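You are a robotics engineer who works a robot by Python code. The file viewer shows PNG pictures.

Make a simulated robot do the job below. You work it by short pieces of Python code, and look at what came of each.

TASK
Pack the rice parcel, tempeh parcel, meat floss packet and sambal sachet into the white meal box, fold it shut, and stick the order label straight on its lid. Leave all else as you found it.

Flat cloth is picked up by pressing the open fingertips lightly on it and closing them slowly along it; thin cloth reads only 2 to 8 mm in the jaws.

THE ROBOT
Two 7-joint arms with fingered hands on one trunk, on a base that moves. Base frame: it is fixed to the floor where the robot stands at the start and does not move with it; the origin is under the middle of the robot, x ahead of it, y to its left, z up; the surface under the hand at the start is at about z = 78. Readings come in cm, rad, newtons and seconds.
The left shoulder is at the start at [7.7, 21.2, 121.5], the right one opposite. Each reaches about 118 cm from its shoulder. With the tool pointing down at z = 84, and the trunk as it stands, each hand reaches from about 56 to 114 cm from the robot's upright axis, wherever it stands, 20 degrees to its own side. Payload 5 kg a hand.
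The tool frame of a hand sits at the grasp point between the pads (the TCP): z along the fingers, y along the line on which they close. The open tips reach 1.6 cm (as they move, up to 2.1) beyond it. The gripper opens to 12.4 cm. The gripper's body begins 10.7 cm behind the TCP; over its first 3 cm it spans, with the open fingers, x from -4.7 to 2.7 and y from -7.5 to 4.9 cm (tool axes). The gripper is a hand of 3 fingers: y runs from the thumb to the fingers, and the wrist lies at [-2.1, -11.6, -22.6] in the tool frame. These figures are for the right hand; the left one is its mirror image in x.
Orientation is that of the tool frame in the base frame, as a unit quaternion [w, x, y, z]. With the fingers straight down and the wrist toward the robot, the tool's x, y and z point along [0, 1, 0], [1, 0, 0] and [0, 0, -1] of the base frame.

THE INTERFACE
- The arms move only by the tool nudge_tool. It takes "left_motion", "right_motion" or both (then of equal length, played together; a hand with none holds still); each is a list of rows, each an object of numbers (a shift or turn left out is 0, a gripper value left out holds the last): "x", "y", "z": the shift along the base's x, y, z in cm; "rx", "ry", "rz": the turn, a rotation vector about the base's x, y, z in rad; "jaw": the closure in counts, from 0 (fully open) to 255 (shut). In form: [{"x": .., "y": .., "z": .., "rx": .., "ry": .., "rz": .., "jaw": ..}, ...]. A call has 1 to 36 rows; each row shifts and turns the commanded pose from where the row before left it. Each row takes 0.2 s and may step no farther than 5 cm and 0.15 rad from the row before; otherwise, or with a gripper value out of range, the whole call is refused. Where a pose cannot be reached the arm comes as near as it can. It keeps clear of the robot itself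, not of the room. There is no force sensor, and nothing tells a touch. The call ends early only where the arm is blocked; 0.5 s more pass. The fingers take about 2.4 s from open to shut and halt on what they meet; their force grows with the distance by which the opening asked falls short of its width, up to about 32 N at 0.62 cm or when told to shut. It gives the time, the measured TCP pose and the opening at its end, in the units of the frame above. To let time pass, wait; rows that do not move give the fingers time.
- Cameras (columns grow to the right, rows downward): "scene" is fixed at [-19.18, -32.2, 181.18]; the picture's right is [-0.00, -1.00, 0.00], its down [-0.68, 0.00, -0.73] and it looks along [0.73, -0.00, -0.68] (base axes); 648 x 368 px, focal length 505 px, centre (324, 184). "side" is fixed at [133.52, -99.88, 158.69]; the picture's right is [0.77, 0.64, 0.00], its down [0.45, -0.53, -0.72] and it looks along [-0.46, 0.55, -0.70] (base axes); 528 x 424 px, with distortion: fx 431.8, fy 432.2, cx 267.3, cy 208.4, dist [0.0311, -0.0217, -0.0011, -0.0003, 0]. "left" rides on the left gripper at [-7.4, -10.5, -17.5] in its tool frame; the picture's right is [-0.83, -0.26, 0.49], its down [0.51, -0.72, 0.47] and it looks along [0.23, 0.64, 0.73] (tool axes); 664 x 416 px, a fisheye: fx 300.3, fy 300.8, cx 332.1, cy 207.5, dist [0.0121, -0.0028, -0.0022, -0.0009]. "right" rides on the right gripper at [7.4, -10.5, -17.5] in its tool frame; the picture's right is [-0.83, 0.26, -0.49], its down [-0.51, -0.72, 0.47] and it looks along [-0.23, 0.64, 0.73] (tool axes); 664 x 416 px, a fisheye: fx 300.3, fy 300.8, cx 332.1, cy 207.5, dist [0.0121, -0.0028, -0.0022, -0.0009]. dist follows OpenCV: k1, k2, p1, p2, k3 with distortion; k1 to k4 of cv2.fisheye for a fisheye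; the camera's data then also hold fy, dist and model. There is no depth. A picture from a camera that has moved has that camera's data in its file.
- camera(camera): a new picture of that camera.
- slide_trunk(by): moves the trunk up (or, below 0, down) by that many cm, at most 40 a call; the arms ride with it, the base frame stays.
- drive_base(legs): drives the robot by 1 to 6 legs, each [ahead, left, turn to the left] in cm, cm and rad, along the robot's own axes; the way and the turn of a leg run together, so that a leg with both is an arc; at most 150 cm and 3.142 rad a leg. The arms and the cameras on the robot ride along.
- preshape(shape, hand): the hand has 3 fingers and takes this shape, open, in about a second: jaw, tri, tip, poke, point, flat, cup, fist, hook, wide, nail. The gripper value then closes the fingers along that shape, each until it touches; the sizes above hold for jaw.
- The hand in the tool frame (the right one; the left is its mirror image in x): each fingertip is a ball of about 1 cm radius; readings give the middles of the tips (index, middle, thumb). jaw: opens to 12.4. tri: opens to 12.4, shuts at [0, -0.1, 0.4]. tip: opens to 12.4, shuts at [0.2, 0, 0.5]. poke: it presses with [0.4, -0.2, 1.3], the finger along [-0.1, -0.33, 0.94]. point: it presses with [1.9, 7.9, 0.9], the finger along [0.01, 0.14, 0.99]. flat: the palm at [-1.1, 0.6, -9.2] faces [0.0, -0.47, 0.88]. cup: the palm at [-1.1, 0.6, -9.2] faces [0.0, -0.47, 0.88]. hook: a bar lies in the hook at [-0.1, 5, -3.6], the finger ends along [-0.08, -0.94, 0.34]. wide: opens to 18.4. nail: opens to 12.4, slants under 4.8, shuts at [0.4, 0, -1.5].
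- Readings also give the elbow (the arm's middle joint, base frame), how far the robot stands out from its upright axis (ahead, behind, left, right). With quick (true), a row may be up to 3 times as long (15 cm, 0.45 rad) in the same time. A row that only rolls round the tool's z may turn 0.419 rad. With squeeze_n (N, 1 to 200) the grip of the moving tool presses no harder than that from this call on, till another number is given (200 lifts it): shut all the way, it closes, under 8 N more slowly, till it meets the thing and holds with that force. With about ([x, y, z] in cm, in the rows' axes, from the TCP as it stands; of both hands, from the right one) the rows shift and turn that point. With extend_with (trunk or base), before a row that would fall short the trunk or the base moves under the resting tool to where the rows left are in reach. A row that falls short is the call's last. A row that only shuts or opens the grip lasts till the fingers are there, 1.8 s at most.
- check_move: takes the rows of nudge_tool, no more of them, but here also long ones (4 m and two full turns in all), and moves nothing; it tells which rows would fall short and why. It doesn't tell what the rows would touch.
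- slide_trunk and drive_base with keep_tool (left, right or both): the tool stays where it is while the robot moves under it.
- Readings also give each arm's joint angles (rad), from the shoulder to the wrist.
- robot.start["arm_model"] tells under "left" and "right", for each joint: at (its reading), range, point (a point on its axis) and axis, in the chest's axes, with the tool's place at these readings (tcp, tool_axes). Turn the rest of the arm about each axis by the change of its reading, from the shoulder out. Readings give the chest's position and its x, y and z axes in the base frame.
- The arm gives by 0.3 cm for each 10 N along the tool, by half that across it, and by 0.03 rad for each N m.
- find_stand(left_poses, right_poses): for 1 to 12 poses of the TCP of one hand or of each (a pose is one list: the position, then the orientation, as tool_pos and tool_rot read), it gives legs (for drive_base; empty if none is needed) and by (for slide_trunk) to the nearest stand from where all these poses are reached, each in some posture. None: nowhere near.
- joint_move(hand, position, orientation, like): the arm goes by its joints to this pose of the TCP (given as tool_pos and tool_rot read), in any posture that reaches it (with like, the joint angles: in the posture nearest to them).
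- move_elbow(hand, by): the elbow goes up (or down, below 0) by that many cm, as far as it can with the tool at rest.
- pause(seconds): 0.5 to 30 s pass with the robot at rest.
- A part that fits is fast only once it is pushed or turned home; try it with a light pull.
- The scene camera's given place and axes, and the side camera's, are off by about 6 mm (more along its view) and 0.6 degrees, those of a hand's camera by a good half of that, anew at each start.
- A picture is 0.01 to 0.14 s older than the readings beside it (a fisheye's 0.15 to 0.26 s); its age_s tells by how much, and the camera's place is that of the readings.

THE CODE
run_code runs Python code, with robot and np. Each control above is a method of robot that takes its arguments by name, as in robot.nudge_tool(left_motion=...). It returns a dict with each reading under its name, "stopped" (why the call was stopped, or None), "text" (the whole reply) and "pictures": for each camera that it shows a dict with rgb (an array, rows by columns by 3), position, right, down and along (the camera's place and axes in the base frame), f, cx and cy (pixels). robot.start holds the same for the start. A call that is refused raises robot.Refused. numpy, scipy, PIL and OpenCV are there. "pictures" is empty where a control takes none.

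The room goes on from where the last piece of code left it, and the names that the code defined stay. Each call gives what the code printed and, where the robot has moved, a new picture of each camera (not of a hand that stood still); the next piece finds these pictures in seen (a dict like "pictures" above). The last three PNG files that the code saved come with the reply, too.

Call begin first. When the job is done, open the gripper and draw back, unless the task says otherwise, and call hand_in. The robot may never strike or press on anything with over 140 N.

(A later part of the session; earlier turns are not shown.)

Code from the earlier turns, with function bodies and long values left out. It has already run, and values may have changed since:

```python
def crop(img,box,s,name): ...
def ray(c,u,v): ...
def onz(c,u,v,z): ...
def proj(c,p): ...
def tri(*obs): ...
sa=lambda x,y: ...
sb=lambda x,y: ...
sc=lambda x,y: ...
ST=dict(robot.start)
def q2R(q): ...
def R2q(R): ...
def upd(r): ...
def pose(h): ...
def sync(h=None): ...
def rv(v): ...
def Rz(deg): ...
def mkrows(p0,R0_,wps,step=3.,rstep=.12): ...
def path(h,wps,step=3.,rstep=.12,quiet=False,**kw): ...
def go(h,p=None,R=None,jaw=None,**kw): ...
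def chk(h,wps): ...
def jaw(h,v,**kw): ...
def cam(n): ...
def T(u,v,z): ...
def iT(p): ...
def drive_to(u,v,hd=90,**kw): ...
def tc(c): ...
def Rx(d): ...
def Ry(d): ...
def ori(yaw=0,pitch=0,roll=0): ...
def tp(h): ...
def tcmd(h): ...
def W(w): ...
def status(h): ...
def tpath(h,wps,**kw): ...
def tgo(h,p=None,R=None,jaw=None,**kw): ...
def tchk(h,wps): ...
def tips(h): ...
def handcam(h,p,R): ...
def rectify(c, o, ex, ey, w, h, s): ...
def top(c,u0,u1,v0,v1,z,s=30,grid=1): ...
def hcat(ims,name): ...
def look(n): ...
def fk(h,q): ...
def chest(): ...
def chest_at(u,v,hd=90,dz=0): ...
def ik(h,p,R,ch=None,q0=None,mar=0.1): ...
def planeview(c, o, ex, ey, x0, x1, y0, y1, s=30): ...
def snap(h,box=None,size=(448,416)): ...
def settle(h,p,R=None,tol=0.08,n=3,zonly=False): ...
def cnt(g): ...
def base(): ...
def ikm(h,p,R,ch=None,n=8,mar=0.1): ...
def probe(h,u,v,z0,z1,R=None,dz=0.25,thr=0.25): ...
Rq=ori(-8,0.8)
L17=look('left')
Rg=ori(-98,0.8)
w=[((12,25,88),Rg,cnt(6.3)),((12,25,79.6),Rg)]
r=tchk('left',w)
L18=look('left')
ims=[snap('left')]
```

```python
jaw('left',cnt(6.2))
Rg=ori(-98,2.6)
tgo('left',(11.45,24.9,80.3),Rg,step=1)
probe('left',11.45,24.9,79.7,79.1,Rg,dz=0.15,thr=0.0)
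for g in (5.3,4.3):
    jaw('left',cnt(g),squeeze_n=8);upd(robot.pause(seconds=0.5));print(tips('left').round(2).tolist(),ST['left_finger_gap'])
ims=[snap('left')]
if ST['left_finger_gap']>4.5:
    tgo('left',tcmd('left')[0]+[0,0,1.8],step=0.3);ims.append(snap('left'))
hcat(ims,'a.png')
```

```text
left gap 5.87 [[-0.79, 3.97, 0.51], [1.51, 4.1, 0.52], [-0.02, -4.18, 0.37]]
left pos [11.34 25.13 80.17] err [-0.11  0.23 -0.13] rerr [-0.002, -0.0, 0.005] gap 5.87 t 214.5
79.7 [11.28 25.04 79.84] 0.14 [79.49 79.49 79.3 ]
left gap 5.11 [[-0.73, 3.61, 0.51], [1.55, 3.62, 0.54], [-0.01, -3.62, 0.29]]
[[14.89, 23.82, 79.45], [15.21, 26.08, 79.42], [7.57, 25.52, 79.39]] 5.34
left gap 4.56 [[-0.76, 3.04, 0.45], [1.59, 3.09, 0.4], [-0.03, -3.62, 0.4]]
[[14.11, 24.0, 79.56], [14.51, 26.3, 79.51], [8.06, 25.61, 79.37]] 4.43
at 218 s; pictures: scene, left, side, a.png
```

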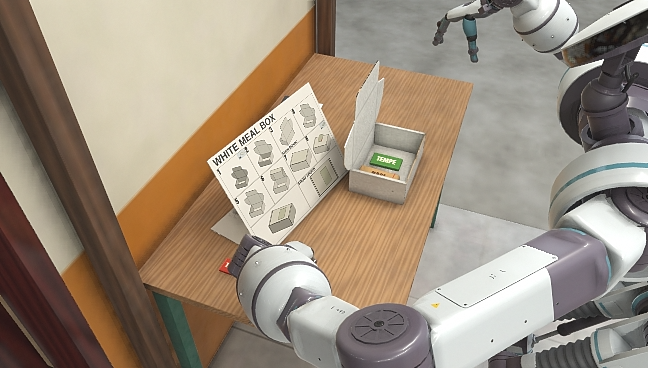

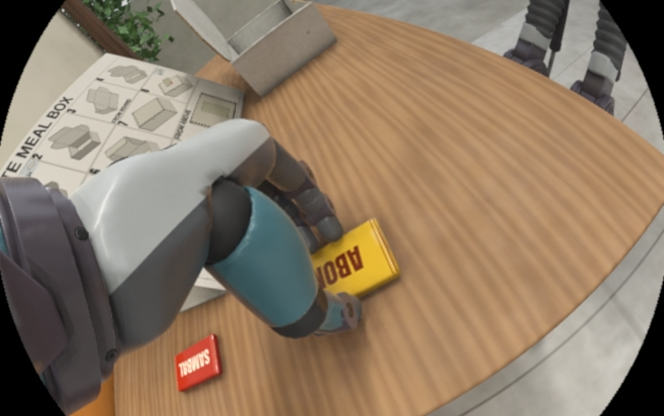

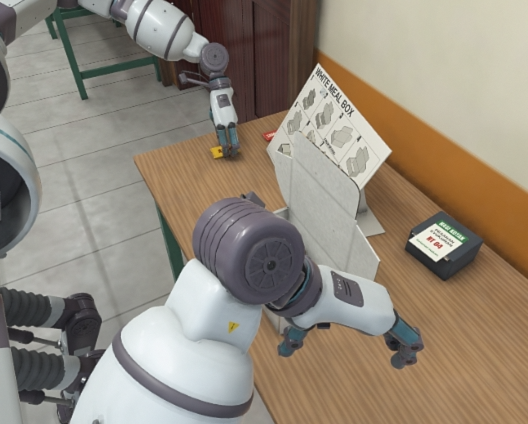

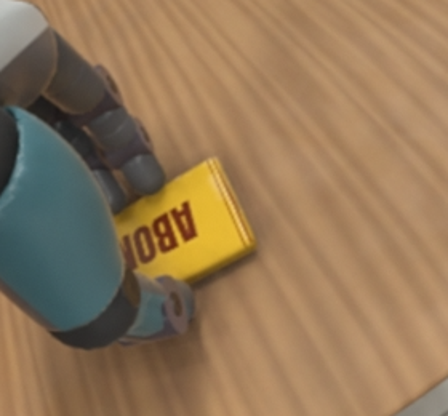

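```python
jaw('left',cnt(6.2))
Rg=ori(-98,2.0)
tgo('left',(11.55,24.9,79.35),Rg,step=0.3);print(tips('left'))
for g in (5.3,4.3):
    jaw('left',cnt(g),squeeze_n=8);upd(robot.pause(seconds=0.5));print(tips('left').round(2).tolist(),ST['left_finger_gap'])
ims=[snap('left')]
if ST['left_finger_gap']>4.6:
    tgo('left',tcmd('left')[0]+[0,0,1.8],step=0.3);ims.append(snap('left'))
hcat(ims,'a.png')
```

```text
left gap 6.54 [[-0.83, 3.94, 0.51], [1.47, 4.07, 0.61], [0.02, -4.46, 0.35]]
left pos [11.46 25.15 79.61] err [-0.09  0.25  0.26] rerr [0.001, 0.014, 0.005] gap 6.48 t 220.5
[[15.26 23.8  79.18]
 [15.7  26.06 79.08]
 [ 7.06 25.68 79.08]]
left gap 5.36 [[-0.74, 3.74, 0.5], [1.46, 3.65, 0.48], [-0.07, -4.01, 0.32]]
[[14.77, 23.8, 79.34], [15.12, 26.03, 79.34], [7.43, 25.56, 79.27]] 5.36
left gap 4.53 [[-0.83, 3.02, 0.5], [1.57, 3.12, 0.55], [0.02, -3.63, 0.52]]
[[14.26, 23.95, 79.36], [14.6, 26.16, 79.29], [7.75, 25.62, 79.17]] 4.51
at 225 s; pictures: scene, side, a.png
```

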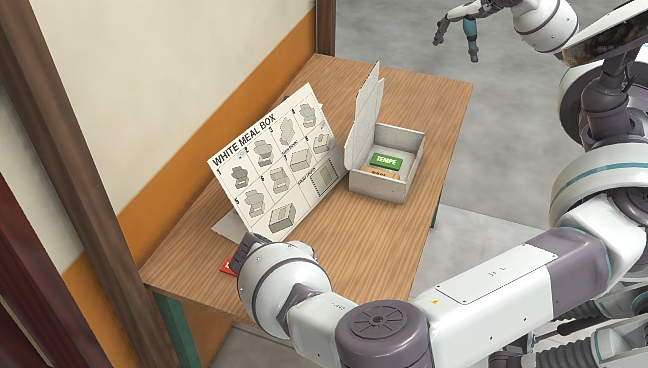

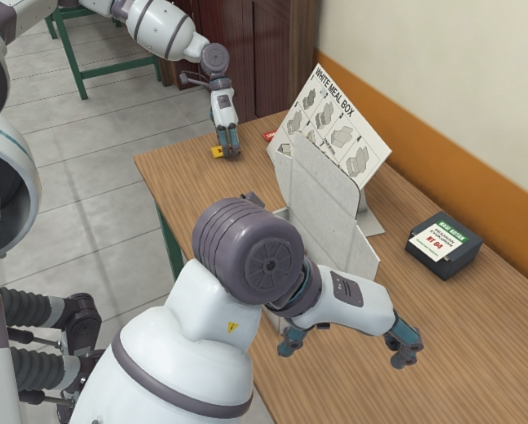

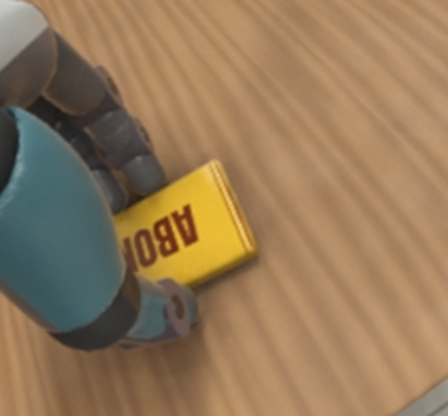

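```python
tgo('left',tcmd('left')[0]+[0,0,1.8],step=0.3);print(ST['left_fingertips']);hcat([snap('left')],'a.png')
```

```text
left pos [11.39 25.19 80.94] err [-0.16  0.29 -0.21] rerr [0.001, 0.001, 0.001] gap 4.18 t 226.2
[[-0.79, 2.76, 0.33], [1.61, 2.97, 0.54], [-0.11, -3.32, 0.33]]
at 226 s; pictures: scene, left, side, a.png
```

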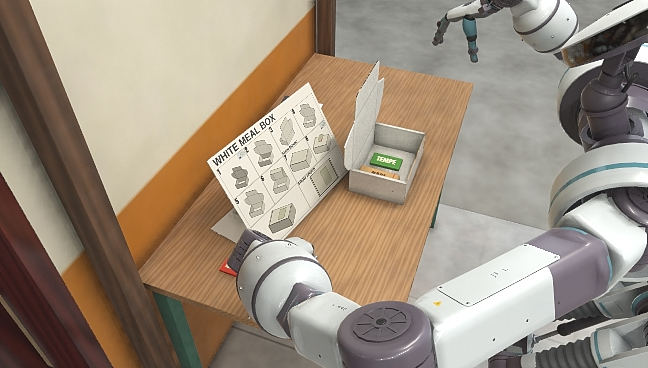

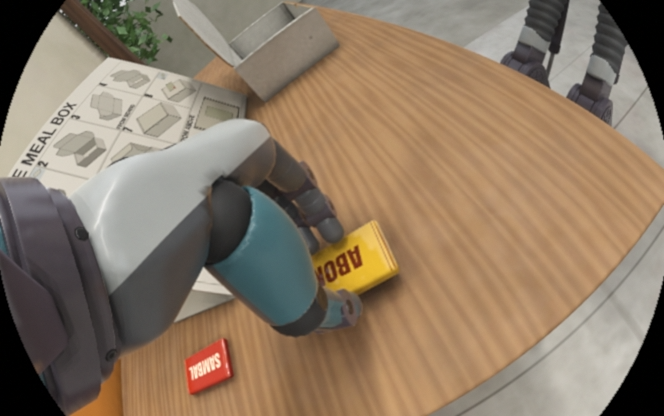

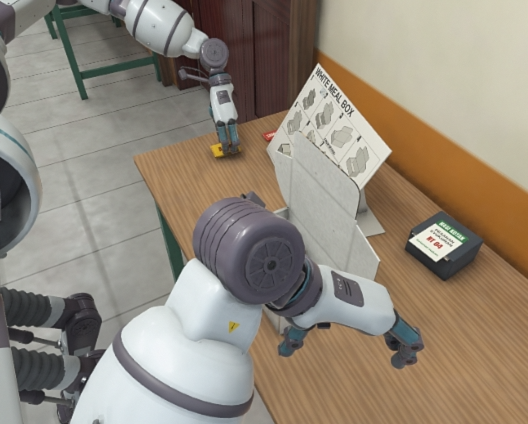

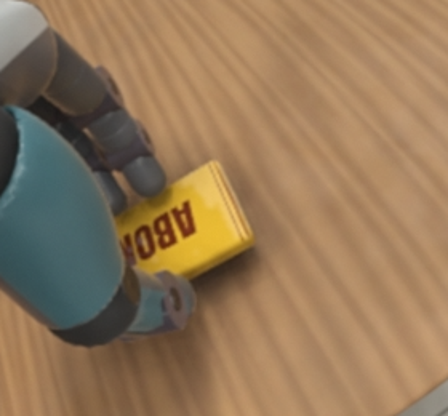

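```python
tgo('left',tcmd('left')[0]+[0,0,-0.8],step=0.4)
jaw('left',cnt(6.5))
tgo('left',(11.5,24.9,85),ori(-98,0))
L19=look('left')
r=upd(robot.preshape(shape='nail',hand='left'));print(r['text'])
ims=[]
for g in (6.0,4.8,3):
    jaw('left',cnt(g));ims.append(snap('left'))
hcat(ims,'a.png')
hcat([top(L19,5,19,18,32,79,36)],'b.png')
```

```text
left pos [11.63 24.94 80.23] err [ 0.08  0.04 -0.12] rerr [-0.001, 0.001, 0.001] gap 4.01 t 226.9
left gap 6.43 [[-0.81, 4.19, 0.49], [1.65, 4.34, 0.41], [0.0, -4.48, 0.43]]
left pos [11.34 24.87 85.  ] err [-0.16 -0.03  0.  ] rerr [0.001, 0.002, 0.002] gap 6.44 t 229.2
clock: 230.1
left_tool_pos: [53.39, -25.93, 84.99]
left_tool_rot: [0.0, 0.86, 0.511, 0.0]
left_finger_gap: 11.7
left_shape: nail
left_fingertips: [[-0.05, 7.14, 0.28], [1.24, -0.38, -5.36], [-0.08, -7.26, 0.2]]
left_joint angles: [-0.845, 2.169, 0.986, 1.742, 2.328, -0.89, -1.367]
left_elbow: [10.38, -40.31, 125.38]
right_tool_pos: [122.62, -72.45, 106.01]
right_tool_rot: [0.001, 0.424, 0.906, 0.002]
right_finger_gap: 12.42
right_shape: jaw
right_fingertips: [[0.89, 7.09, 0.44], [-1.61, 7.19, 0.48], [0.04, -7.21, 0.24]]
right_joint angles: [0.162, 1.065, 0.908, 2.325, 1.004, -1.798, 0.696]
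right_elbow: [113.75, -116.09, 100.72]
trunk travel left (down, up): [-40.6, 15.8]
robot x, y, heading: [52.41, -96.1, 1.207]
stands out: [76.0, 26.9, 68.4, 73.0]
chest position: [54.57, -90.29, 122.03]
chest axes: [[0.3078, 0.816, -0.4893], [-0.9356, 0.3529, 0.0], [0.1727, 0.4578, 0.8721]]
left gap 6.17 [[-0.08, 3.93, -0.55], [1.34, -0.33, -5.68], [-0.12, -4.07, -0.29]]
left gap 4.65 [[-0.3, 3.29, -1.38], [1.32, -0.36, -5.83], [-0.24, -3.48, -1.42]]
left gap 3.06 [[-0.41, 2.54, -1.58], [1.27, -0.34, -5.64], [-0.28, -2.55, -1.67]]
at 234 s; pictures: scene, left, side, a.png, b.png
```

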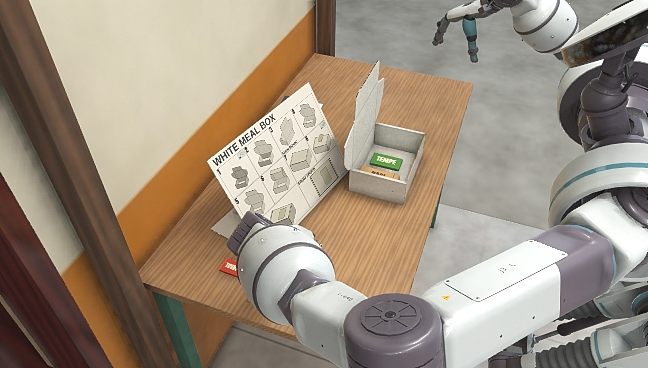

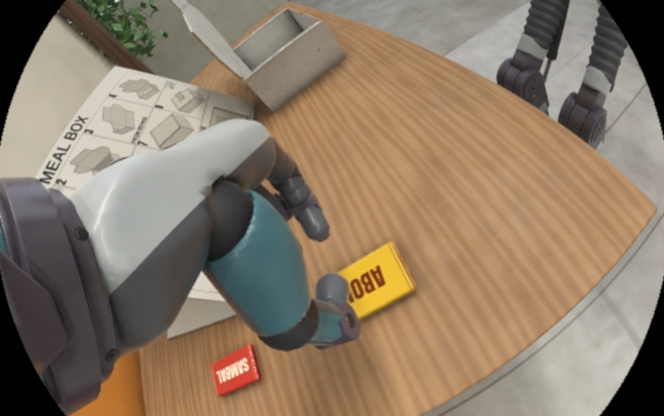

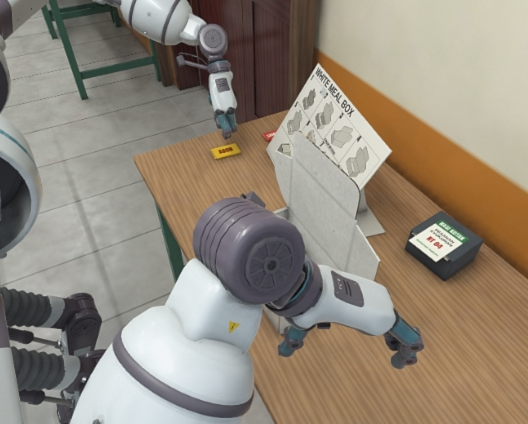

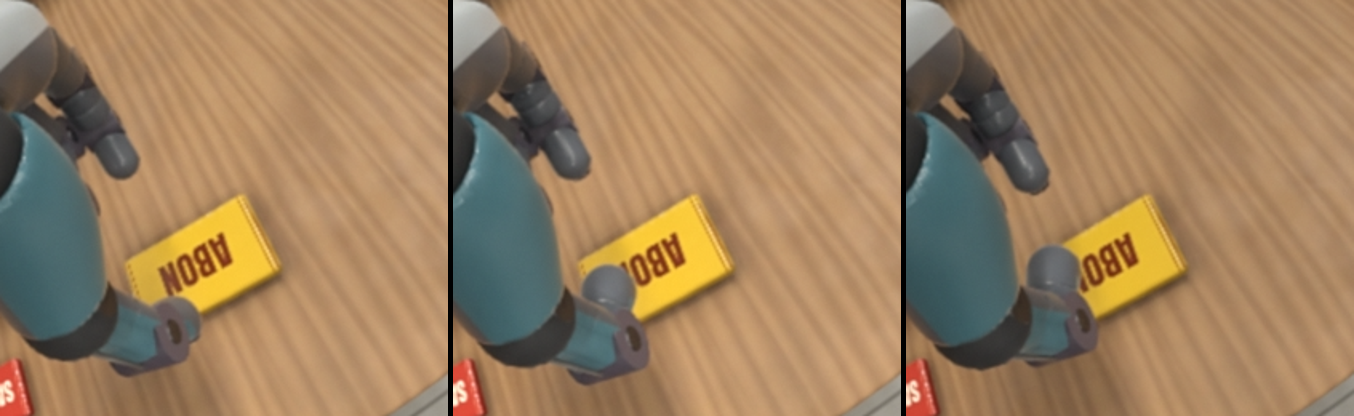

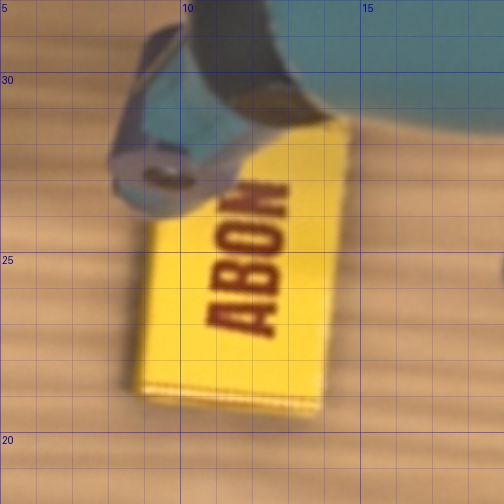

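```python
upd(robot.preshape(shape='jaw',hand='left'))
jaw('left',cnt(6.0))
Rg=ori(-96.5,1.5)
tgo('left',(11.55,24.9,81),Rg,step=1.5)
tgo('left',(11.55,24.9,79.65),Rg,step=0.5);print(tips('left').tolist())
jaw('left',cnt(5.15),squeeze_n=4);upd(robot.pause(seconds=0.5));print(tips('left').round(2).tolist(),ST['left_finger_gap'])
tgo('left',(11.55,24.9,79.15),Rg,step=0.25);print(tips('left').round(2).tolist())
ims=[snap('left')]
jaw('left',cnt(4.4),squeeze_n=7);upd(robot.pause(seconds=0.5));print(tips('left').round(2).tolist(),ST['left_finger_gap'])
ims.append(snap('left'))
tgo('left',tcmd('left')[0]+[0,0,2.0],step=0.25);print(ST['left_fingertips']);ims.append(snap('left'))
hcat(ims,'a.png')
```

```text
left gap 5.98 [[-0.77, 3.93, 0.53], [1.46, 3.98, 0.57], [0.05, -4.09, 0.38]]
left pos [11.46 24.97 80.92] err [-0.09  0.07 -0.08] rerr [-0.001, 0.001, 0.002] gap 5.91 t 238.5
left pos [11.51 25.01 79.64] err [-0.04  0.11 -0.01] rerr [-0.001, 0.001, 0.002] gap 5.9 t 239.3
[[15.343568942650684, 23.810554551710947, 79.2094704123969], [15.641693553471843, 26.021074382485534, 79.167951812047], [7.462853668960713, 25.515531857502097, 79.15770979255186]]
left gap 5.05 [[-0.78, 3.55, 0.54], [1.46, 3.55, 0.58], [0.01, -3.57, 0.39]]
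[[15.04, 23.81, 79.17], [15.21, 26.07, 79.09], [7.87, 25.43, 79.25]] 5.26
left pos [11.47 24.98 79.66] err [-0.08  0.08  0.51] rerr [0.002, 0.009, 0.002] gap 5.21 t 241.4
[[15.0, 23.78, 79.22], [15.17, 26.03, 79.14], [7.84, 25.35, 79.18]]
left gap 4.94 [[-0.8, 3.16, 0.49], [1.56, 3.29, 0.33], [-0.03, -3.61, 0.32]]
[[14.32, 23.9, 79.15], [14.59, 26.21, 79.28], [7.68, 25.43, 79.25]] 4.85
left pos [11.56 25.16 81.13] err [ 0.01  0.26 -0.02] rerr [-0.001, -0.002, 0.002] gap 4.46 t 244.8
[[-0.89, 3.04, 0.55], [1.49, 3.1, 0.47], [-0.03, -3.25, 0.26]]
at 245 s; pictures: scene, left, side, a.png
```

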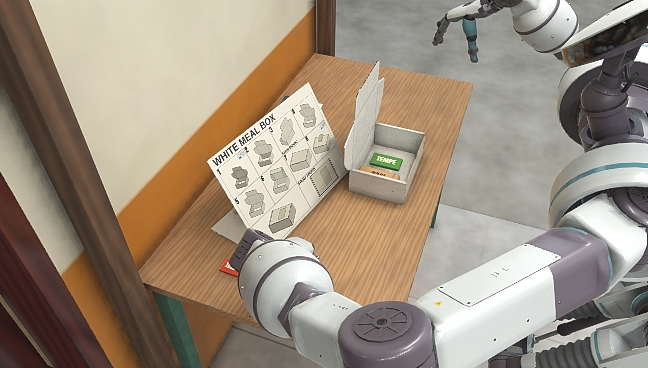

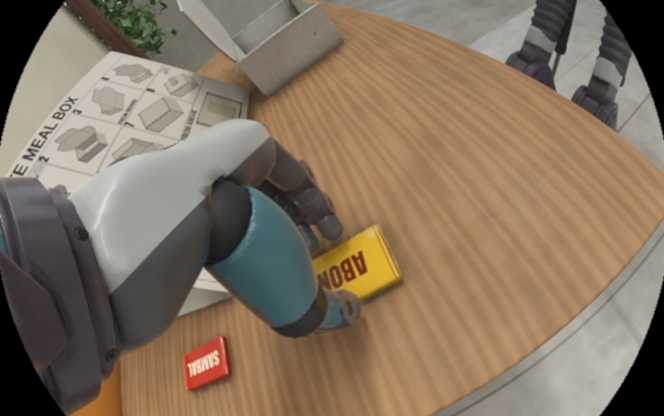

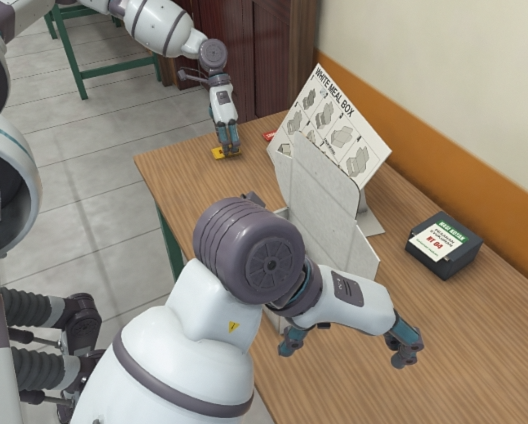

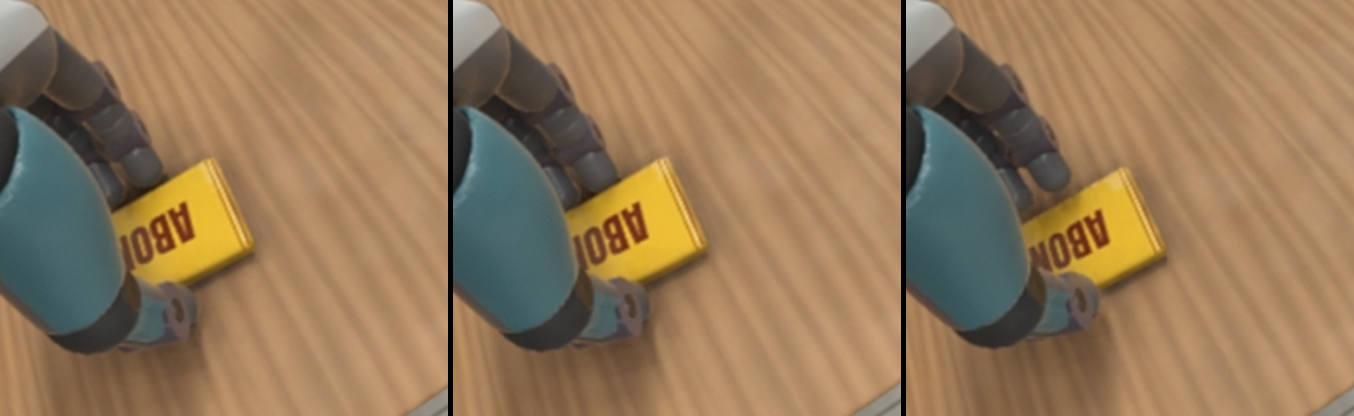

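```python
tgo('left',(11.5,24.9,84),ori(-96.5,0))
L19=look('left')
upd(robot.preshape(shape='nail',hand='left'))
jaw('left',cnt(5.5),squeeze_n=200);upd(robot.pause(seconds=0.5));print(ST['left_fingertips'],ST['left_finger_gap'])
hcat([top(L19,5,19,18,32,79,36),snap('left')],'b.png')
```

```text
left pos [11.46 25.2  83.86] err [-0.04  0.3  -0.14] rerr [0.0, 0.0, 0.002] gap 4.45 t 245.5
left gap 5.71 [[-0.29, 2.89, -0.97], [1.35, -0.43, -5.93], [-0.26, -2.83, -1.08]]
[[-0.13, 3.67, -0.92], [1.26, -0.45, -5.64], [-0.2, -3.82, -0.99]] 5.43
at 249 s; pictures: scene, left, side, b.png
```

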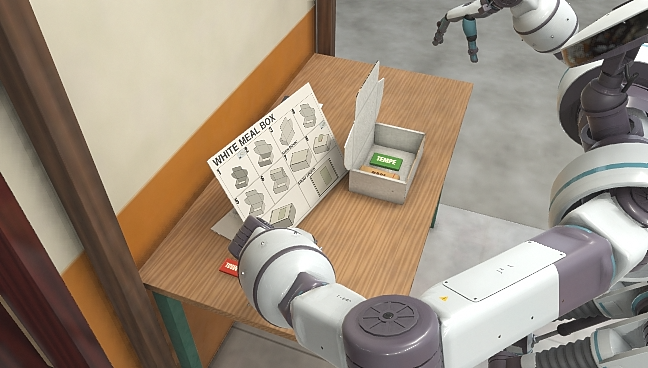

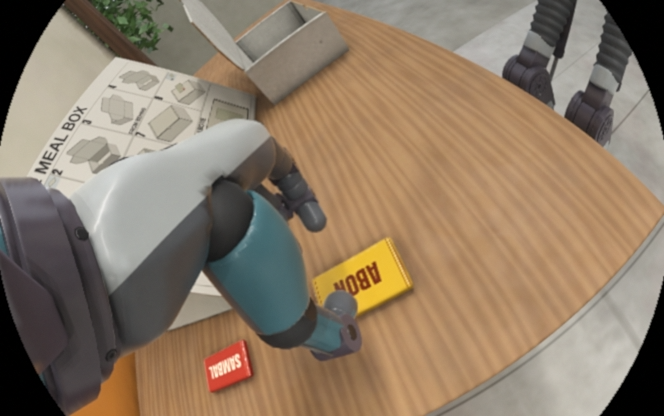

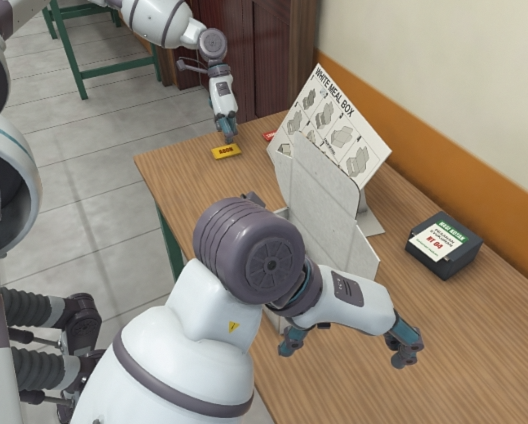

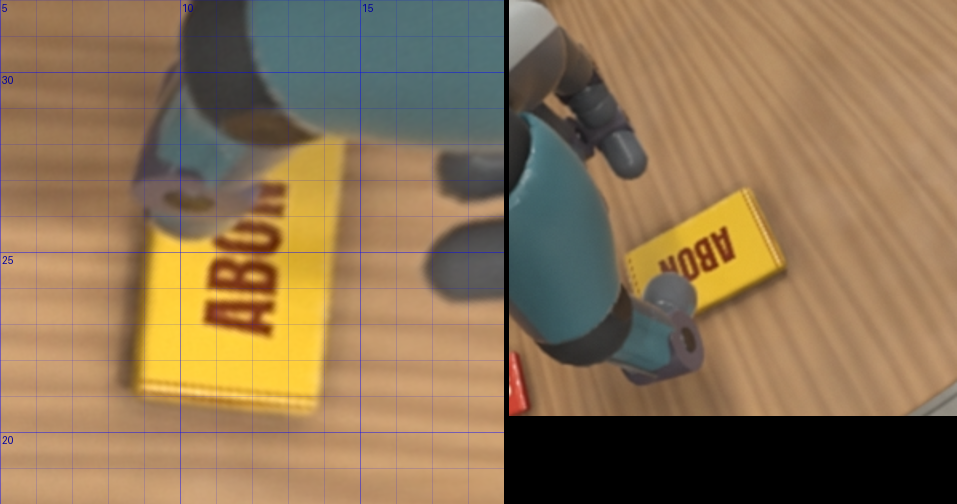

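```python
Rg=ori(-96,0.3)
tgo('left',(11.5,25.0,80),Rg,step=1.5)
probe('left',11.5,25.0,78.9,77.7,Rg,dz=0.2,thr=0.3)
ims=[snap('left')]
p=tcmd('left')[0]
tpath('left',[(p+[0,0,-0.15],None,cnt(4.0)),(p+[0,0,-0.3],None,cnt(4.0))],squeeze_n=5)
upd(robot.pause(seconds=1));print(tips('left').round(2).tolist(),ST['left_finger_gap'],tp('left')[0])
ims.append(snap('left'))
tgo('left',tcmd('left')[0]+[0,0,2.6],step=0.5);print(ST['left_fingertips']);ims.append(snap('left'))
hcat(ims,'a.png')
```

```text
left pos [11.51 25.16 79.92] err [ 0.01  0.16 -0.08] rerr [-0.001, 0.006, 0.001] gap 5.49 t 249.8
78.9 [11.37 25.26 78.84] -0.06 [79.76 84.48 79.83]
78.7 [11.42 25.1  78.63] -0.07 [79.55 84.27 79.62]
78.5 [11.52 25.17 78.43] -0.07 [79.35 84.07 79.42]
78.3 [11.38 25.18 78.32] 0.02 [79.24 83.96 79.31]
78.1 [11.37 25.12 78.19] 0.09 [79.11 83.83 79.18]
77.9 [11.39 25.12 78.15] 0.25 [79.09 83.79 79.12]
77.7 [11.39 25.11 78.18] 0.48 [79.12 83.82 79.15]
left pos [11.41 25.24 77.75] err [-0.09  0.24  0.35] rerr [0.001, 0.002, 0.001] gap 4.97 t 254.2
[[14.72, 24.49, 79.03], [11.17, 26.45, 84.4], [7.93, 25.21, 79.06]] 4.85 [11.38 25.14 77.6 ]
left pos [11.47 25.1  79.92] err [-0.03  0.1  -0.08] rerr [-0.002, 0.002, 0.001] gap 4.82 t 256.7
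[[-0.24, 3.27, -1.57], [1.27, -0.28, -6.83], [-0.29, -3.52, -1.44]]
at 257 s; pictures: scene, left, side, a.png
```

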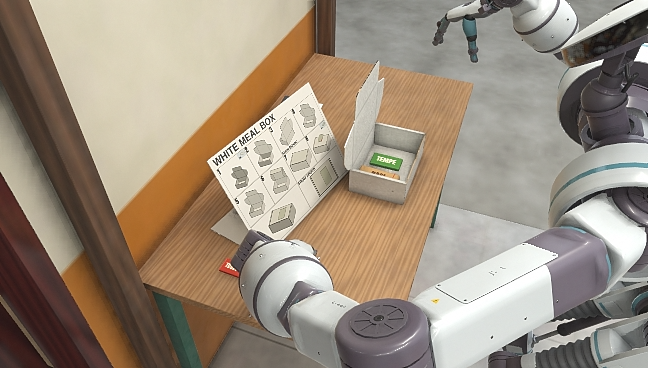

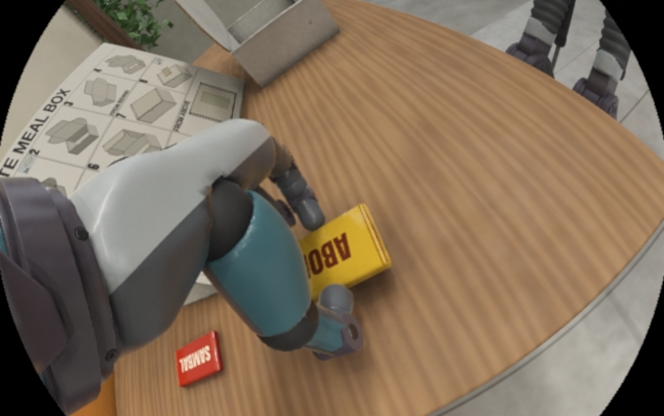

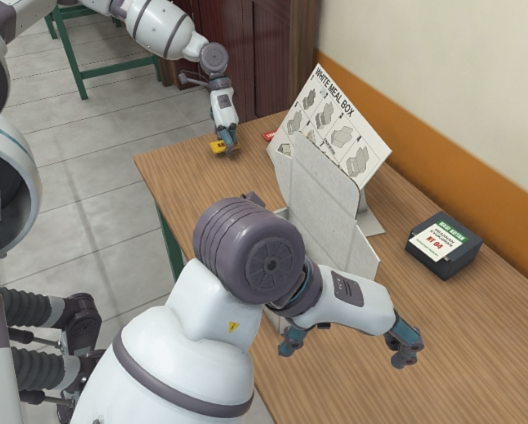

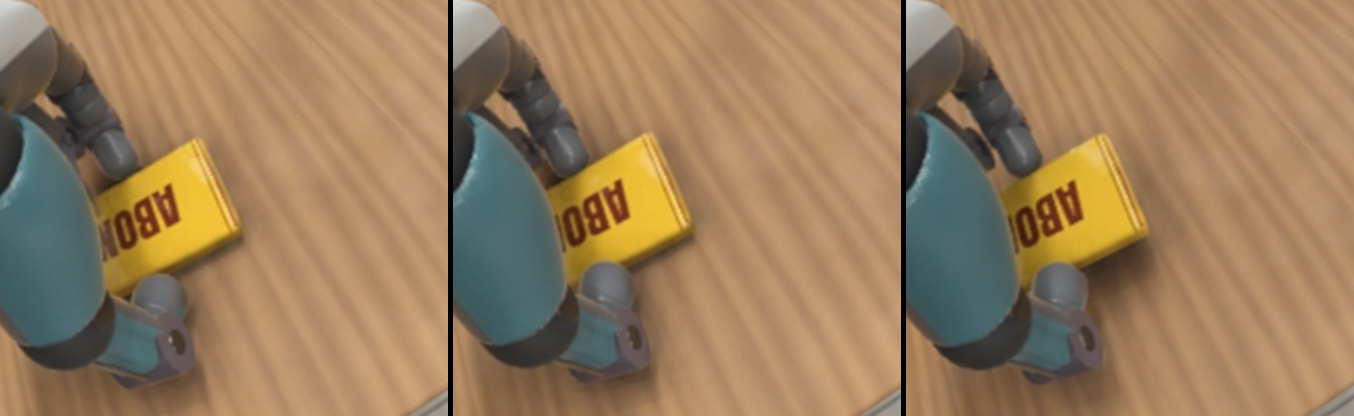

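```python
tpath('left',[((11.5,24.5,91),Rg),((8,24,92),ori(-90))],step=1.5,rstep=.05)
drive_to(35,-53);print(ST['left_finger_gap'])
drive_to(91,-53);status('left')
L20=look('left')
hcat([top(L20,46,77,4,28,80,25)],'a.png')
```

```text
left pos [ 7.95 24.16 91.92] err [-0.05  0.16 -0.08] rerr [-0.001, 0.003, 0.0] gap 4.82 t 259.4
robot at [ 35.28 -52.84   0.  ] 90.0851889903427
4.82
robot at [ 90.95 -53.21   0.  ] 89.62682275423803
left pos [64.06 12.05 91.97] err [0. 0. 0.] rerr [0.0, 0.0, 0.0] gap 4.82 t 266.7
at 267 s; pictures: scene, right, left, side, a.png
```

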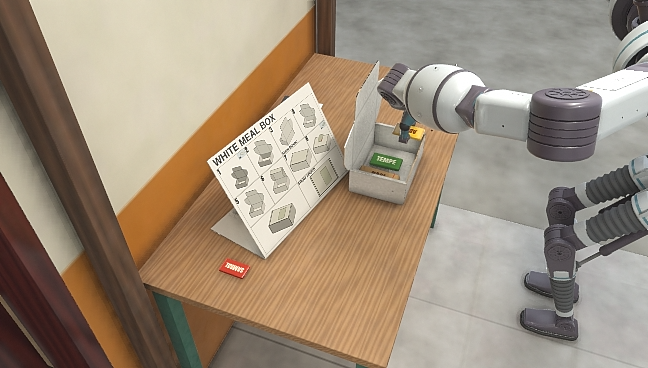

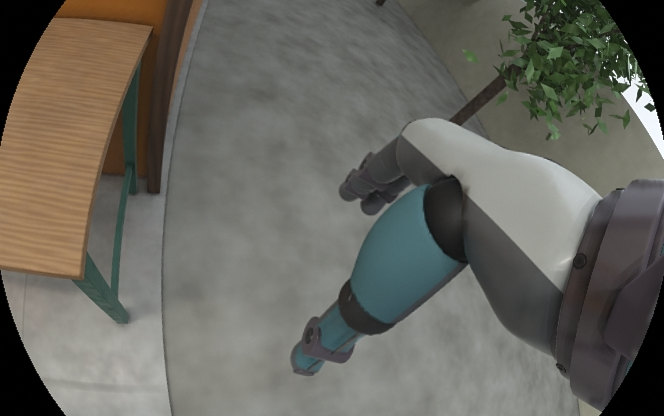

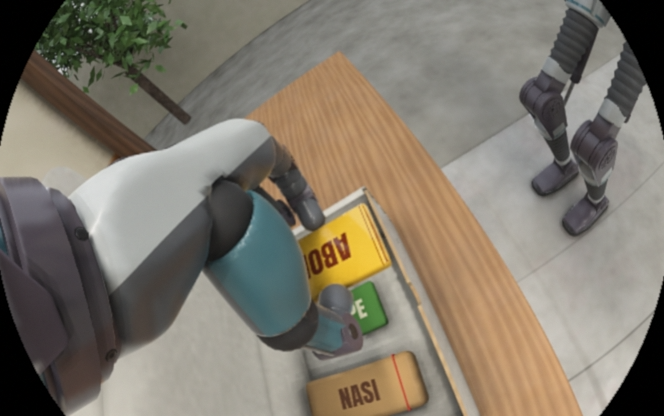

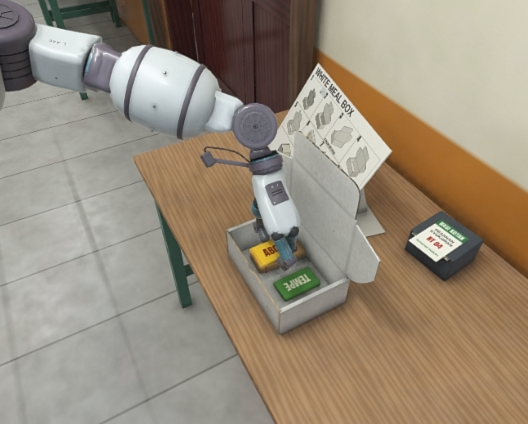

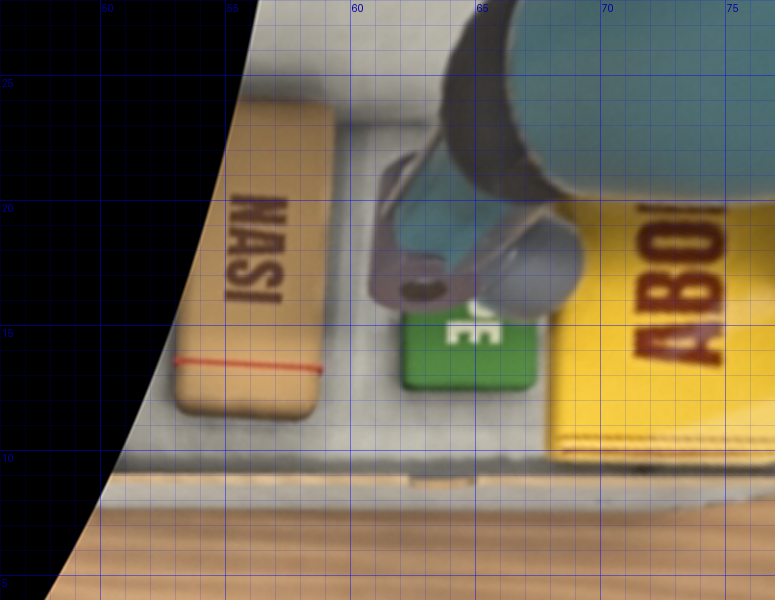

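```python
Rp=Rx(6)@ori(-90,0)
tpath('left',[((64.7,17.2,89),Rp),((64.7,17.4,81.5),Rp)],step=1.5,rstep=.04)
ims=[snap('left')]
tgo('left',(64.7,17.4,80.0),Rp,step=0.5);ims.append(snap('left'))
jaw('left',cnt(5.9));ims.append(snap('left'))
tpath('left',[((64.7,17.2,85),Rp),((62,11,97),Rx(9)@ori(-90))],step=1.5,rstep=.03)
hcat(ims,'a.png')
```

```text
left pos [64.75 17.51 81.57] err [0.05 0.11 0.07] rerr [-0.007, 0.0, 0.003] gap 4.82 t 269.0
left pos [64.83 17.35 79.87] err [ 0.13 -0.05 -0.13] rerr [-0.007, 0.003, 0.001] gap 4.82 t 269.9
left gap 5.89 [[-0.14, 3.88, -0.62], [1.37, -0.38, -5.7], [-0.04, -3.98, -0.66]]
left pos [62.11 11.23 97.01] err [0.11 0.23 0.01] rerr [-0.002, 0.002, 0.003] gap 5.89 t 274.7
at 275 s; pictures: scene, left, side, a.png
```

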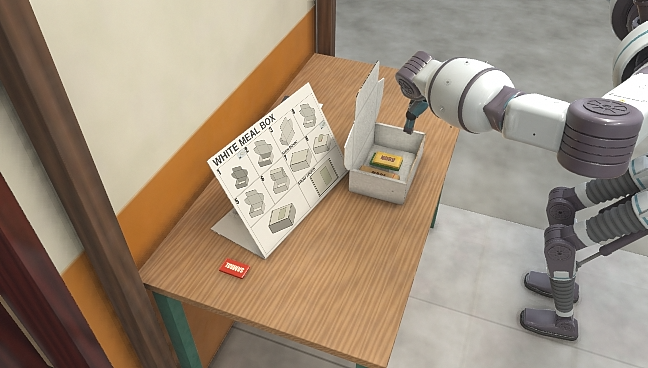

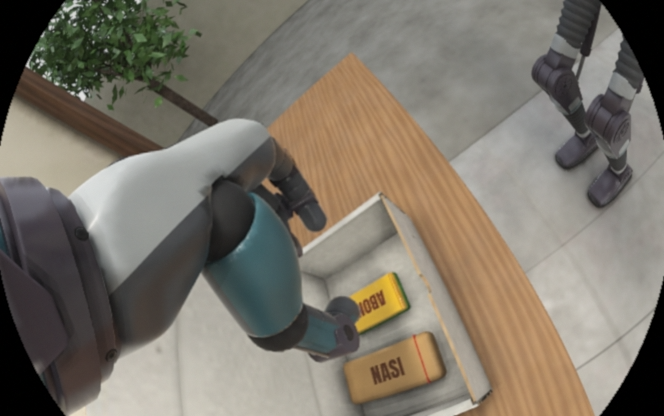

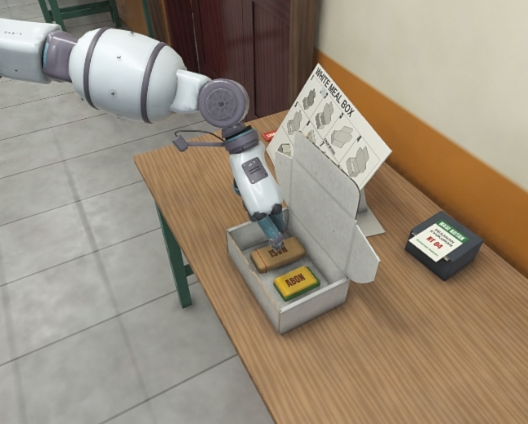

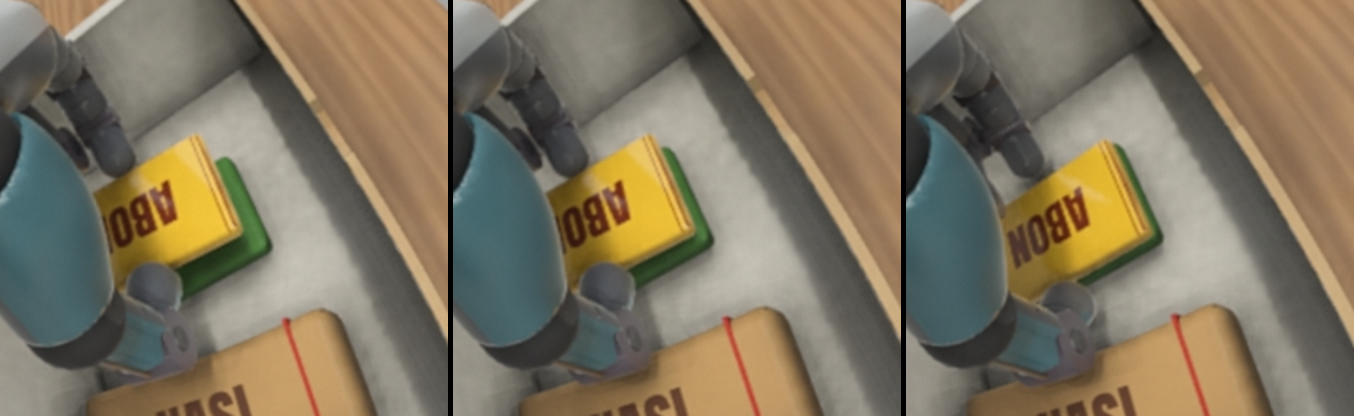

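```python
drive_to(35,-53);drive_to(35,-42)
upd(robot.preshape(shape='jaw',hand='left'))
Rg=ori(-4,0.8)
w=[((8,27,92),ori(-20),cnt(8.4)),((10.9,40,86),Rg),((11,42.4,80),Rg),((11,27,80),Rg)]
r=tchk('left',w)
if 'every row' in r['text']:
    tpath('left',w[:2],step=2.5,squeeze_n=5)
    L21=look('left')
    hcat([top(L21,4,20,35,49,79,36)],'a.png')
```

```text
robot at [ 35.87 -52.81   0.  ] 89.91330165180344
robot at [ 34.74 -42.52   0.  ] 90.0851889903427
left every row is in reach
left pos [10.86 40.01 86.08] err [-0.04  0.01  0.08] rerr [-0.0, 0.005, -0.002] gap 8.34 t 286.6
at 287 s; pictures: scene, right, left, side, a.png
```

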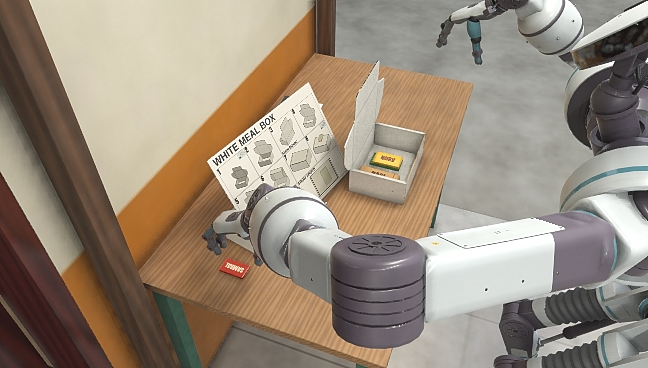

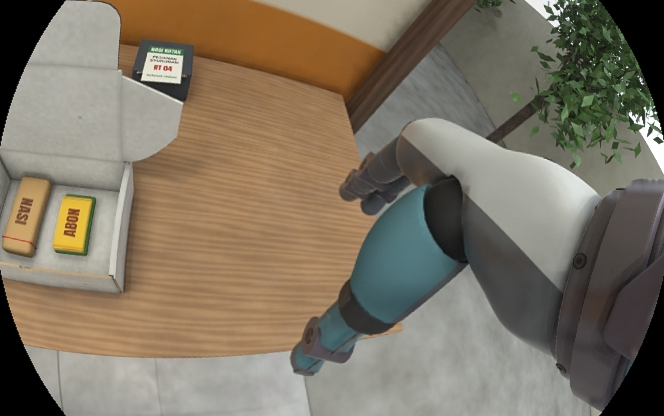

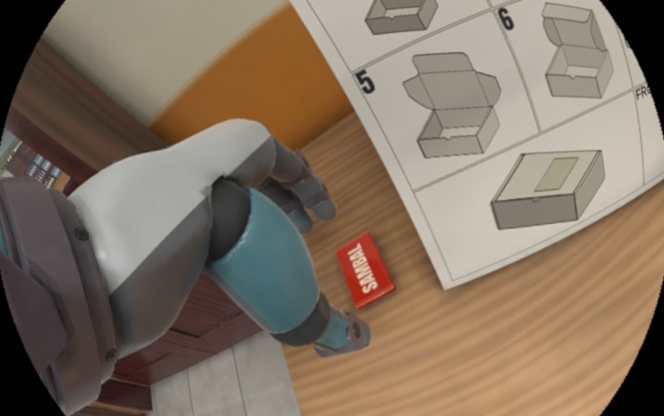

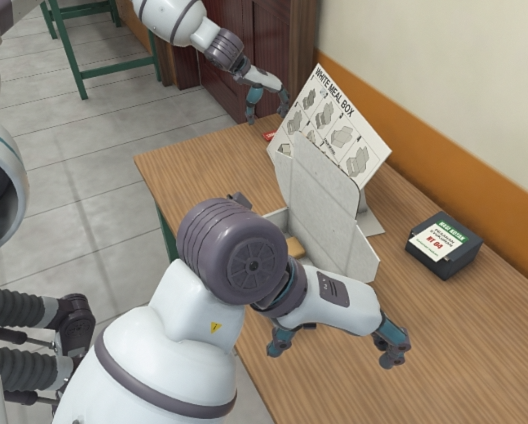

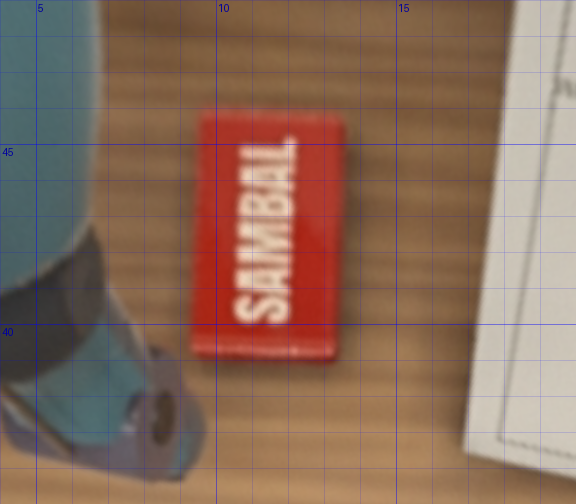

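```python
Rg=ori(-3,0.8)
tpath('left',[((11.45,42.2,83),Rg),((11.45,42.2,79.7),Rg)],step=1)
print(tips('left'))
jaw('left',cnt(7.2))
ims=[snap('left')]
tgo('left',(11.45,38,79.65),Rg,step=0.7);ims.append(snap('left'));print(tips('left'))
hcat(ims,'a.png')
```

```text
left pos [11.37 42.15 79.95] err [-0.08 -0.05  0.25] rerr [-0.002, 0.001, -0.001] gap 8.34 t 288.7
[[12.58 47.27 79.44]
 [10.13 47.44 79.51]
 [11.07 36.81 79.62]]
left gap 7.17 [[-0.83, 4.6, 0.51], [1.51, 4.62, 0.52], [-0.03, -4.69, 0.32]]
left pos [11.36 37.94 79.79] err [-0.09 -0.06  0.14] rerr [0.004, 0.003, 0.007] gap 7.16 t 291.7
[[12.4  42.39 79.41]
 [10.07 42.63 79.36]
 [11.18 33.26 79.39]]
at 292 s; pictures: scene, left, side, a.png
```

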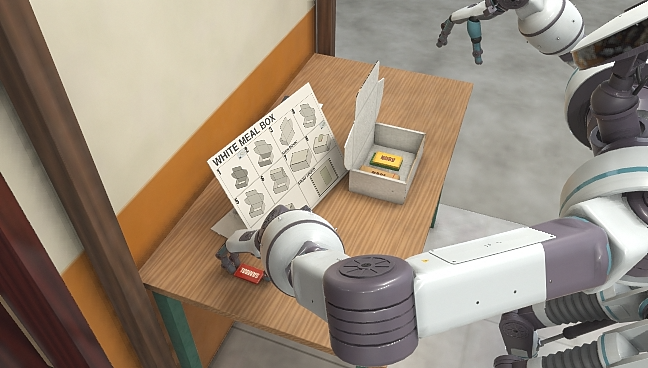

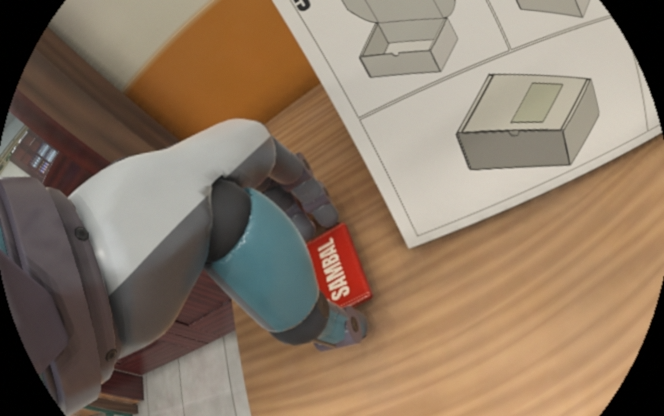

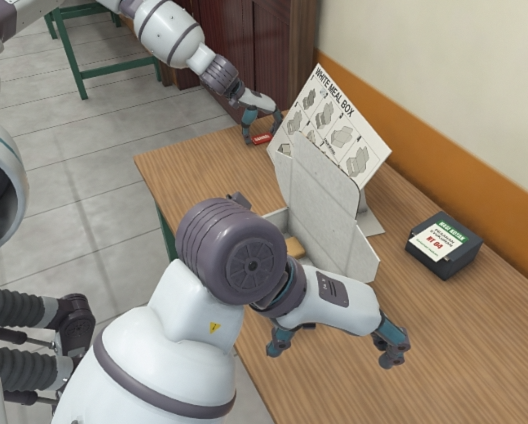

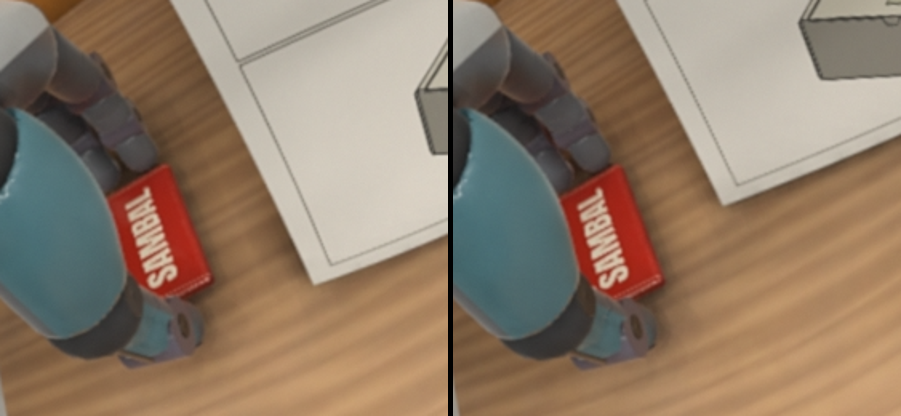

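```python
tgo('left',(11.45,26,79.6),Rg,step=0.8)
jaw('left',cnt(8.2))
tgo('left',(11.45,26,86),Rg);L22=look('left')
Rg=ori(-93,0.3)
tpath('left',[((11.4,25.5,88),Rg),((11.4,25.3,84),Rg)])
upd(robot.preshape(shape='nail',hand='left'))
jaw('left',cnt(4.9),squeeze_n=200);upd(robot.pause(seconds=0.5));print(ST['left_fingertips'],ST['left_finger_gap'])
L23=look('left')
hcat([top(c,5,19,19,33,79,36) for c in (L22,L23)],'a.png')
```

```text
left pos [11.23 26.   79.84] err [-0.22 -0.    0.24] rerr [0.004, 0.003, 0.007] gap 7.16 t 295.2
left gap 7.99 [[-0.81, 4.94, 0.5], [1.52, 5.06, 0.49], [0.0, -5.24, 0.26]]
left pos [11.28 26.02 86.08] err [-0.17  0.02  0.08] rerr [0.002, 0.003, 0.007] gap 7.99 t 297.1
left pos [11.07 25.36 83.98] err [-0.33  0.06 -0.02] rerr [-0.002, 0.002, 0.001] gap 7.99 t 300.8
left gap 5.04 [[-0.3, 3.46, -1.31], [1.24, -0.36, -5.68], [-0.27, -3.47, -1.42]]
[[-0.3, 3.46, -1.31], [1.24, -0.36, -5.68], [-0.27, -3.47, -1.42]] 4.95
at 304 s; pictures: scene, left, side, a.png
```

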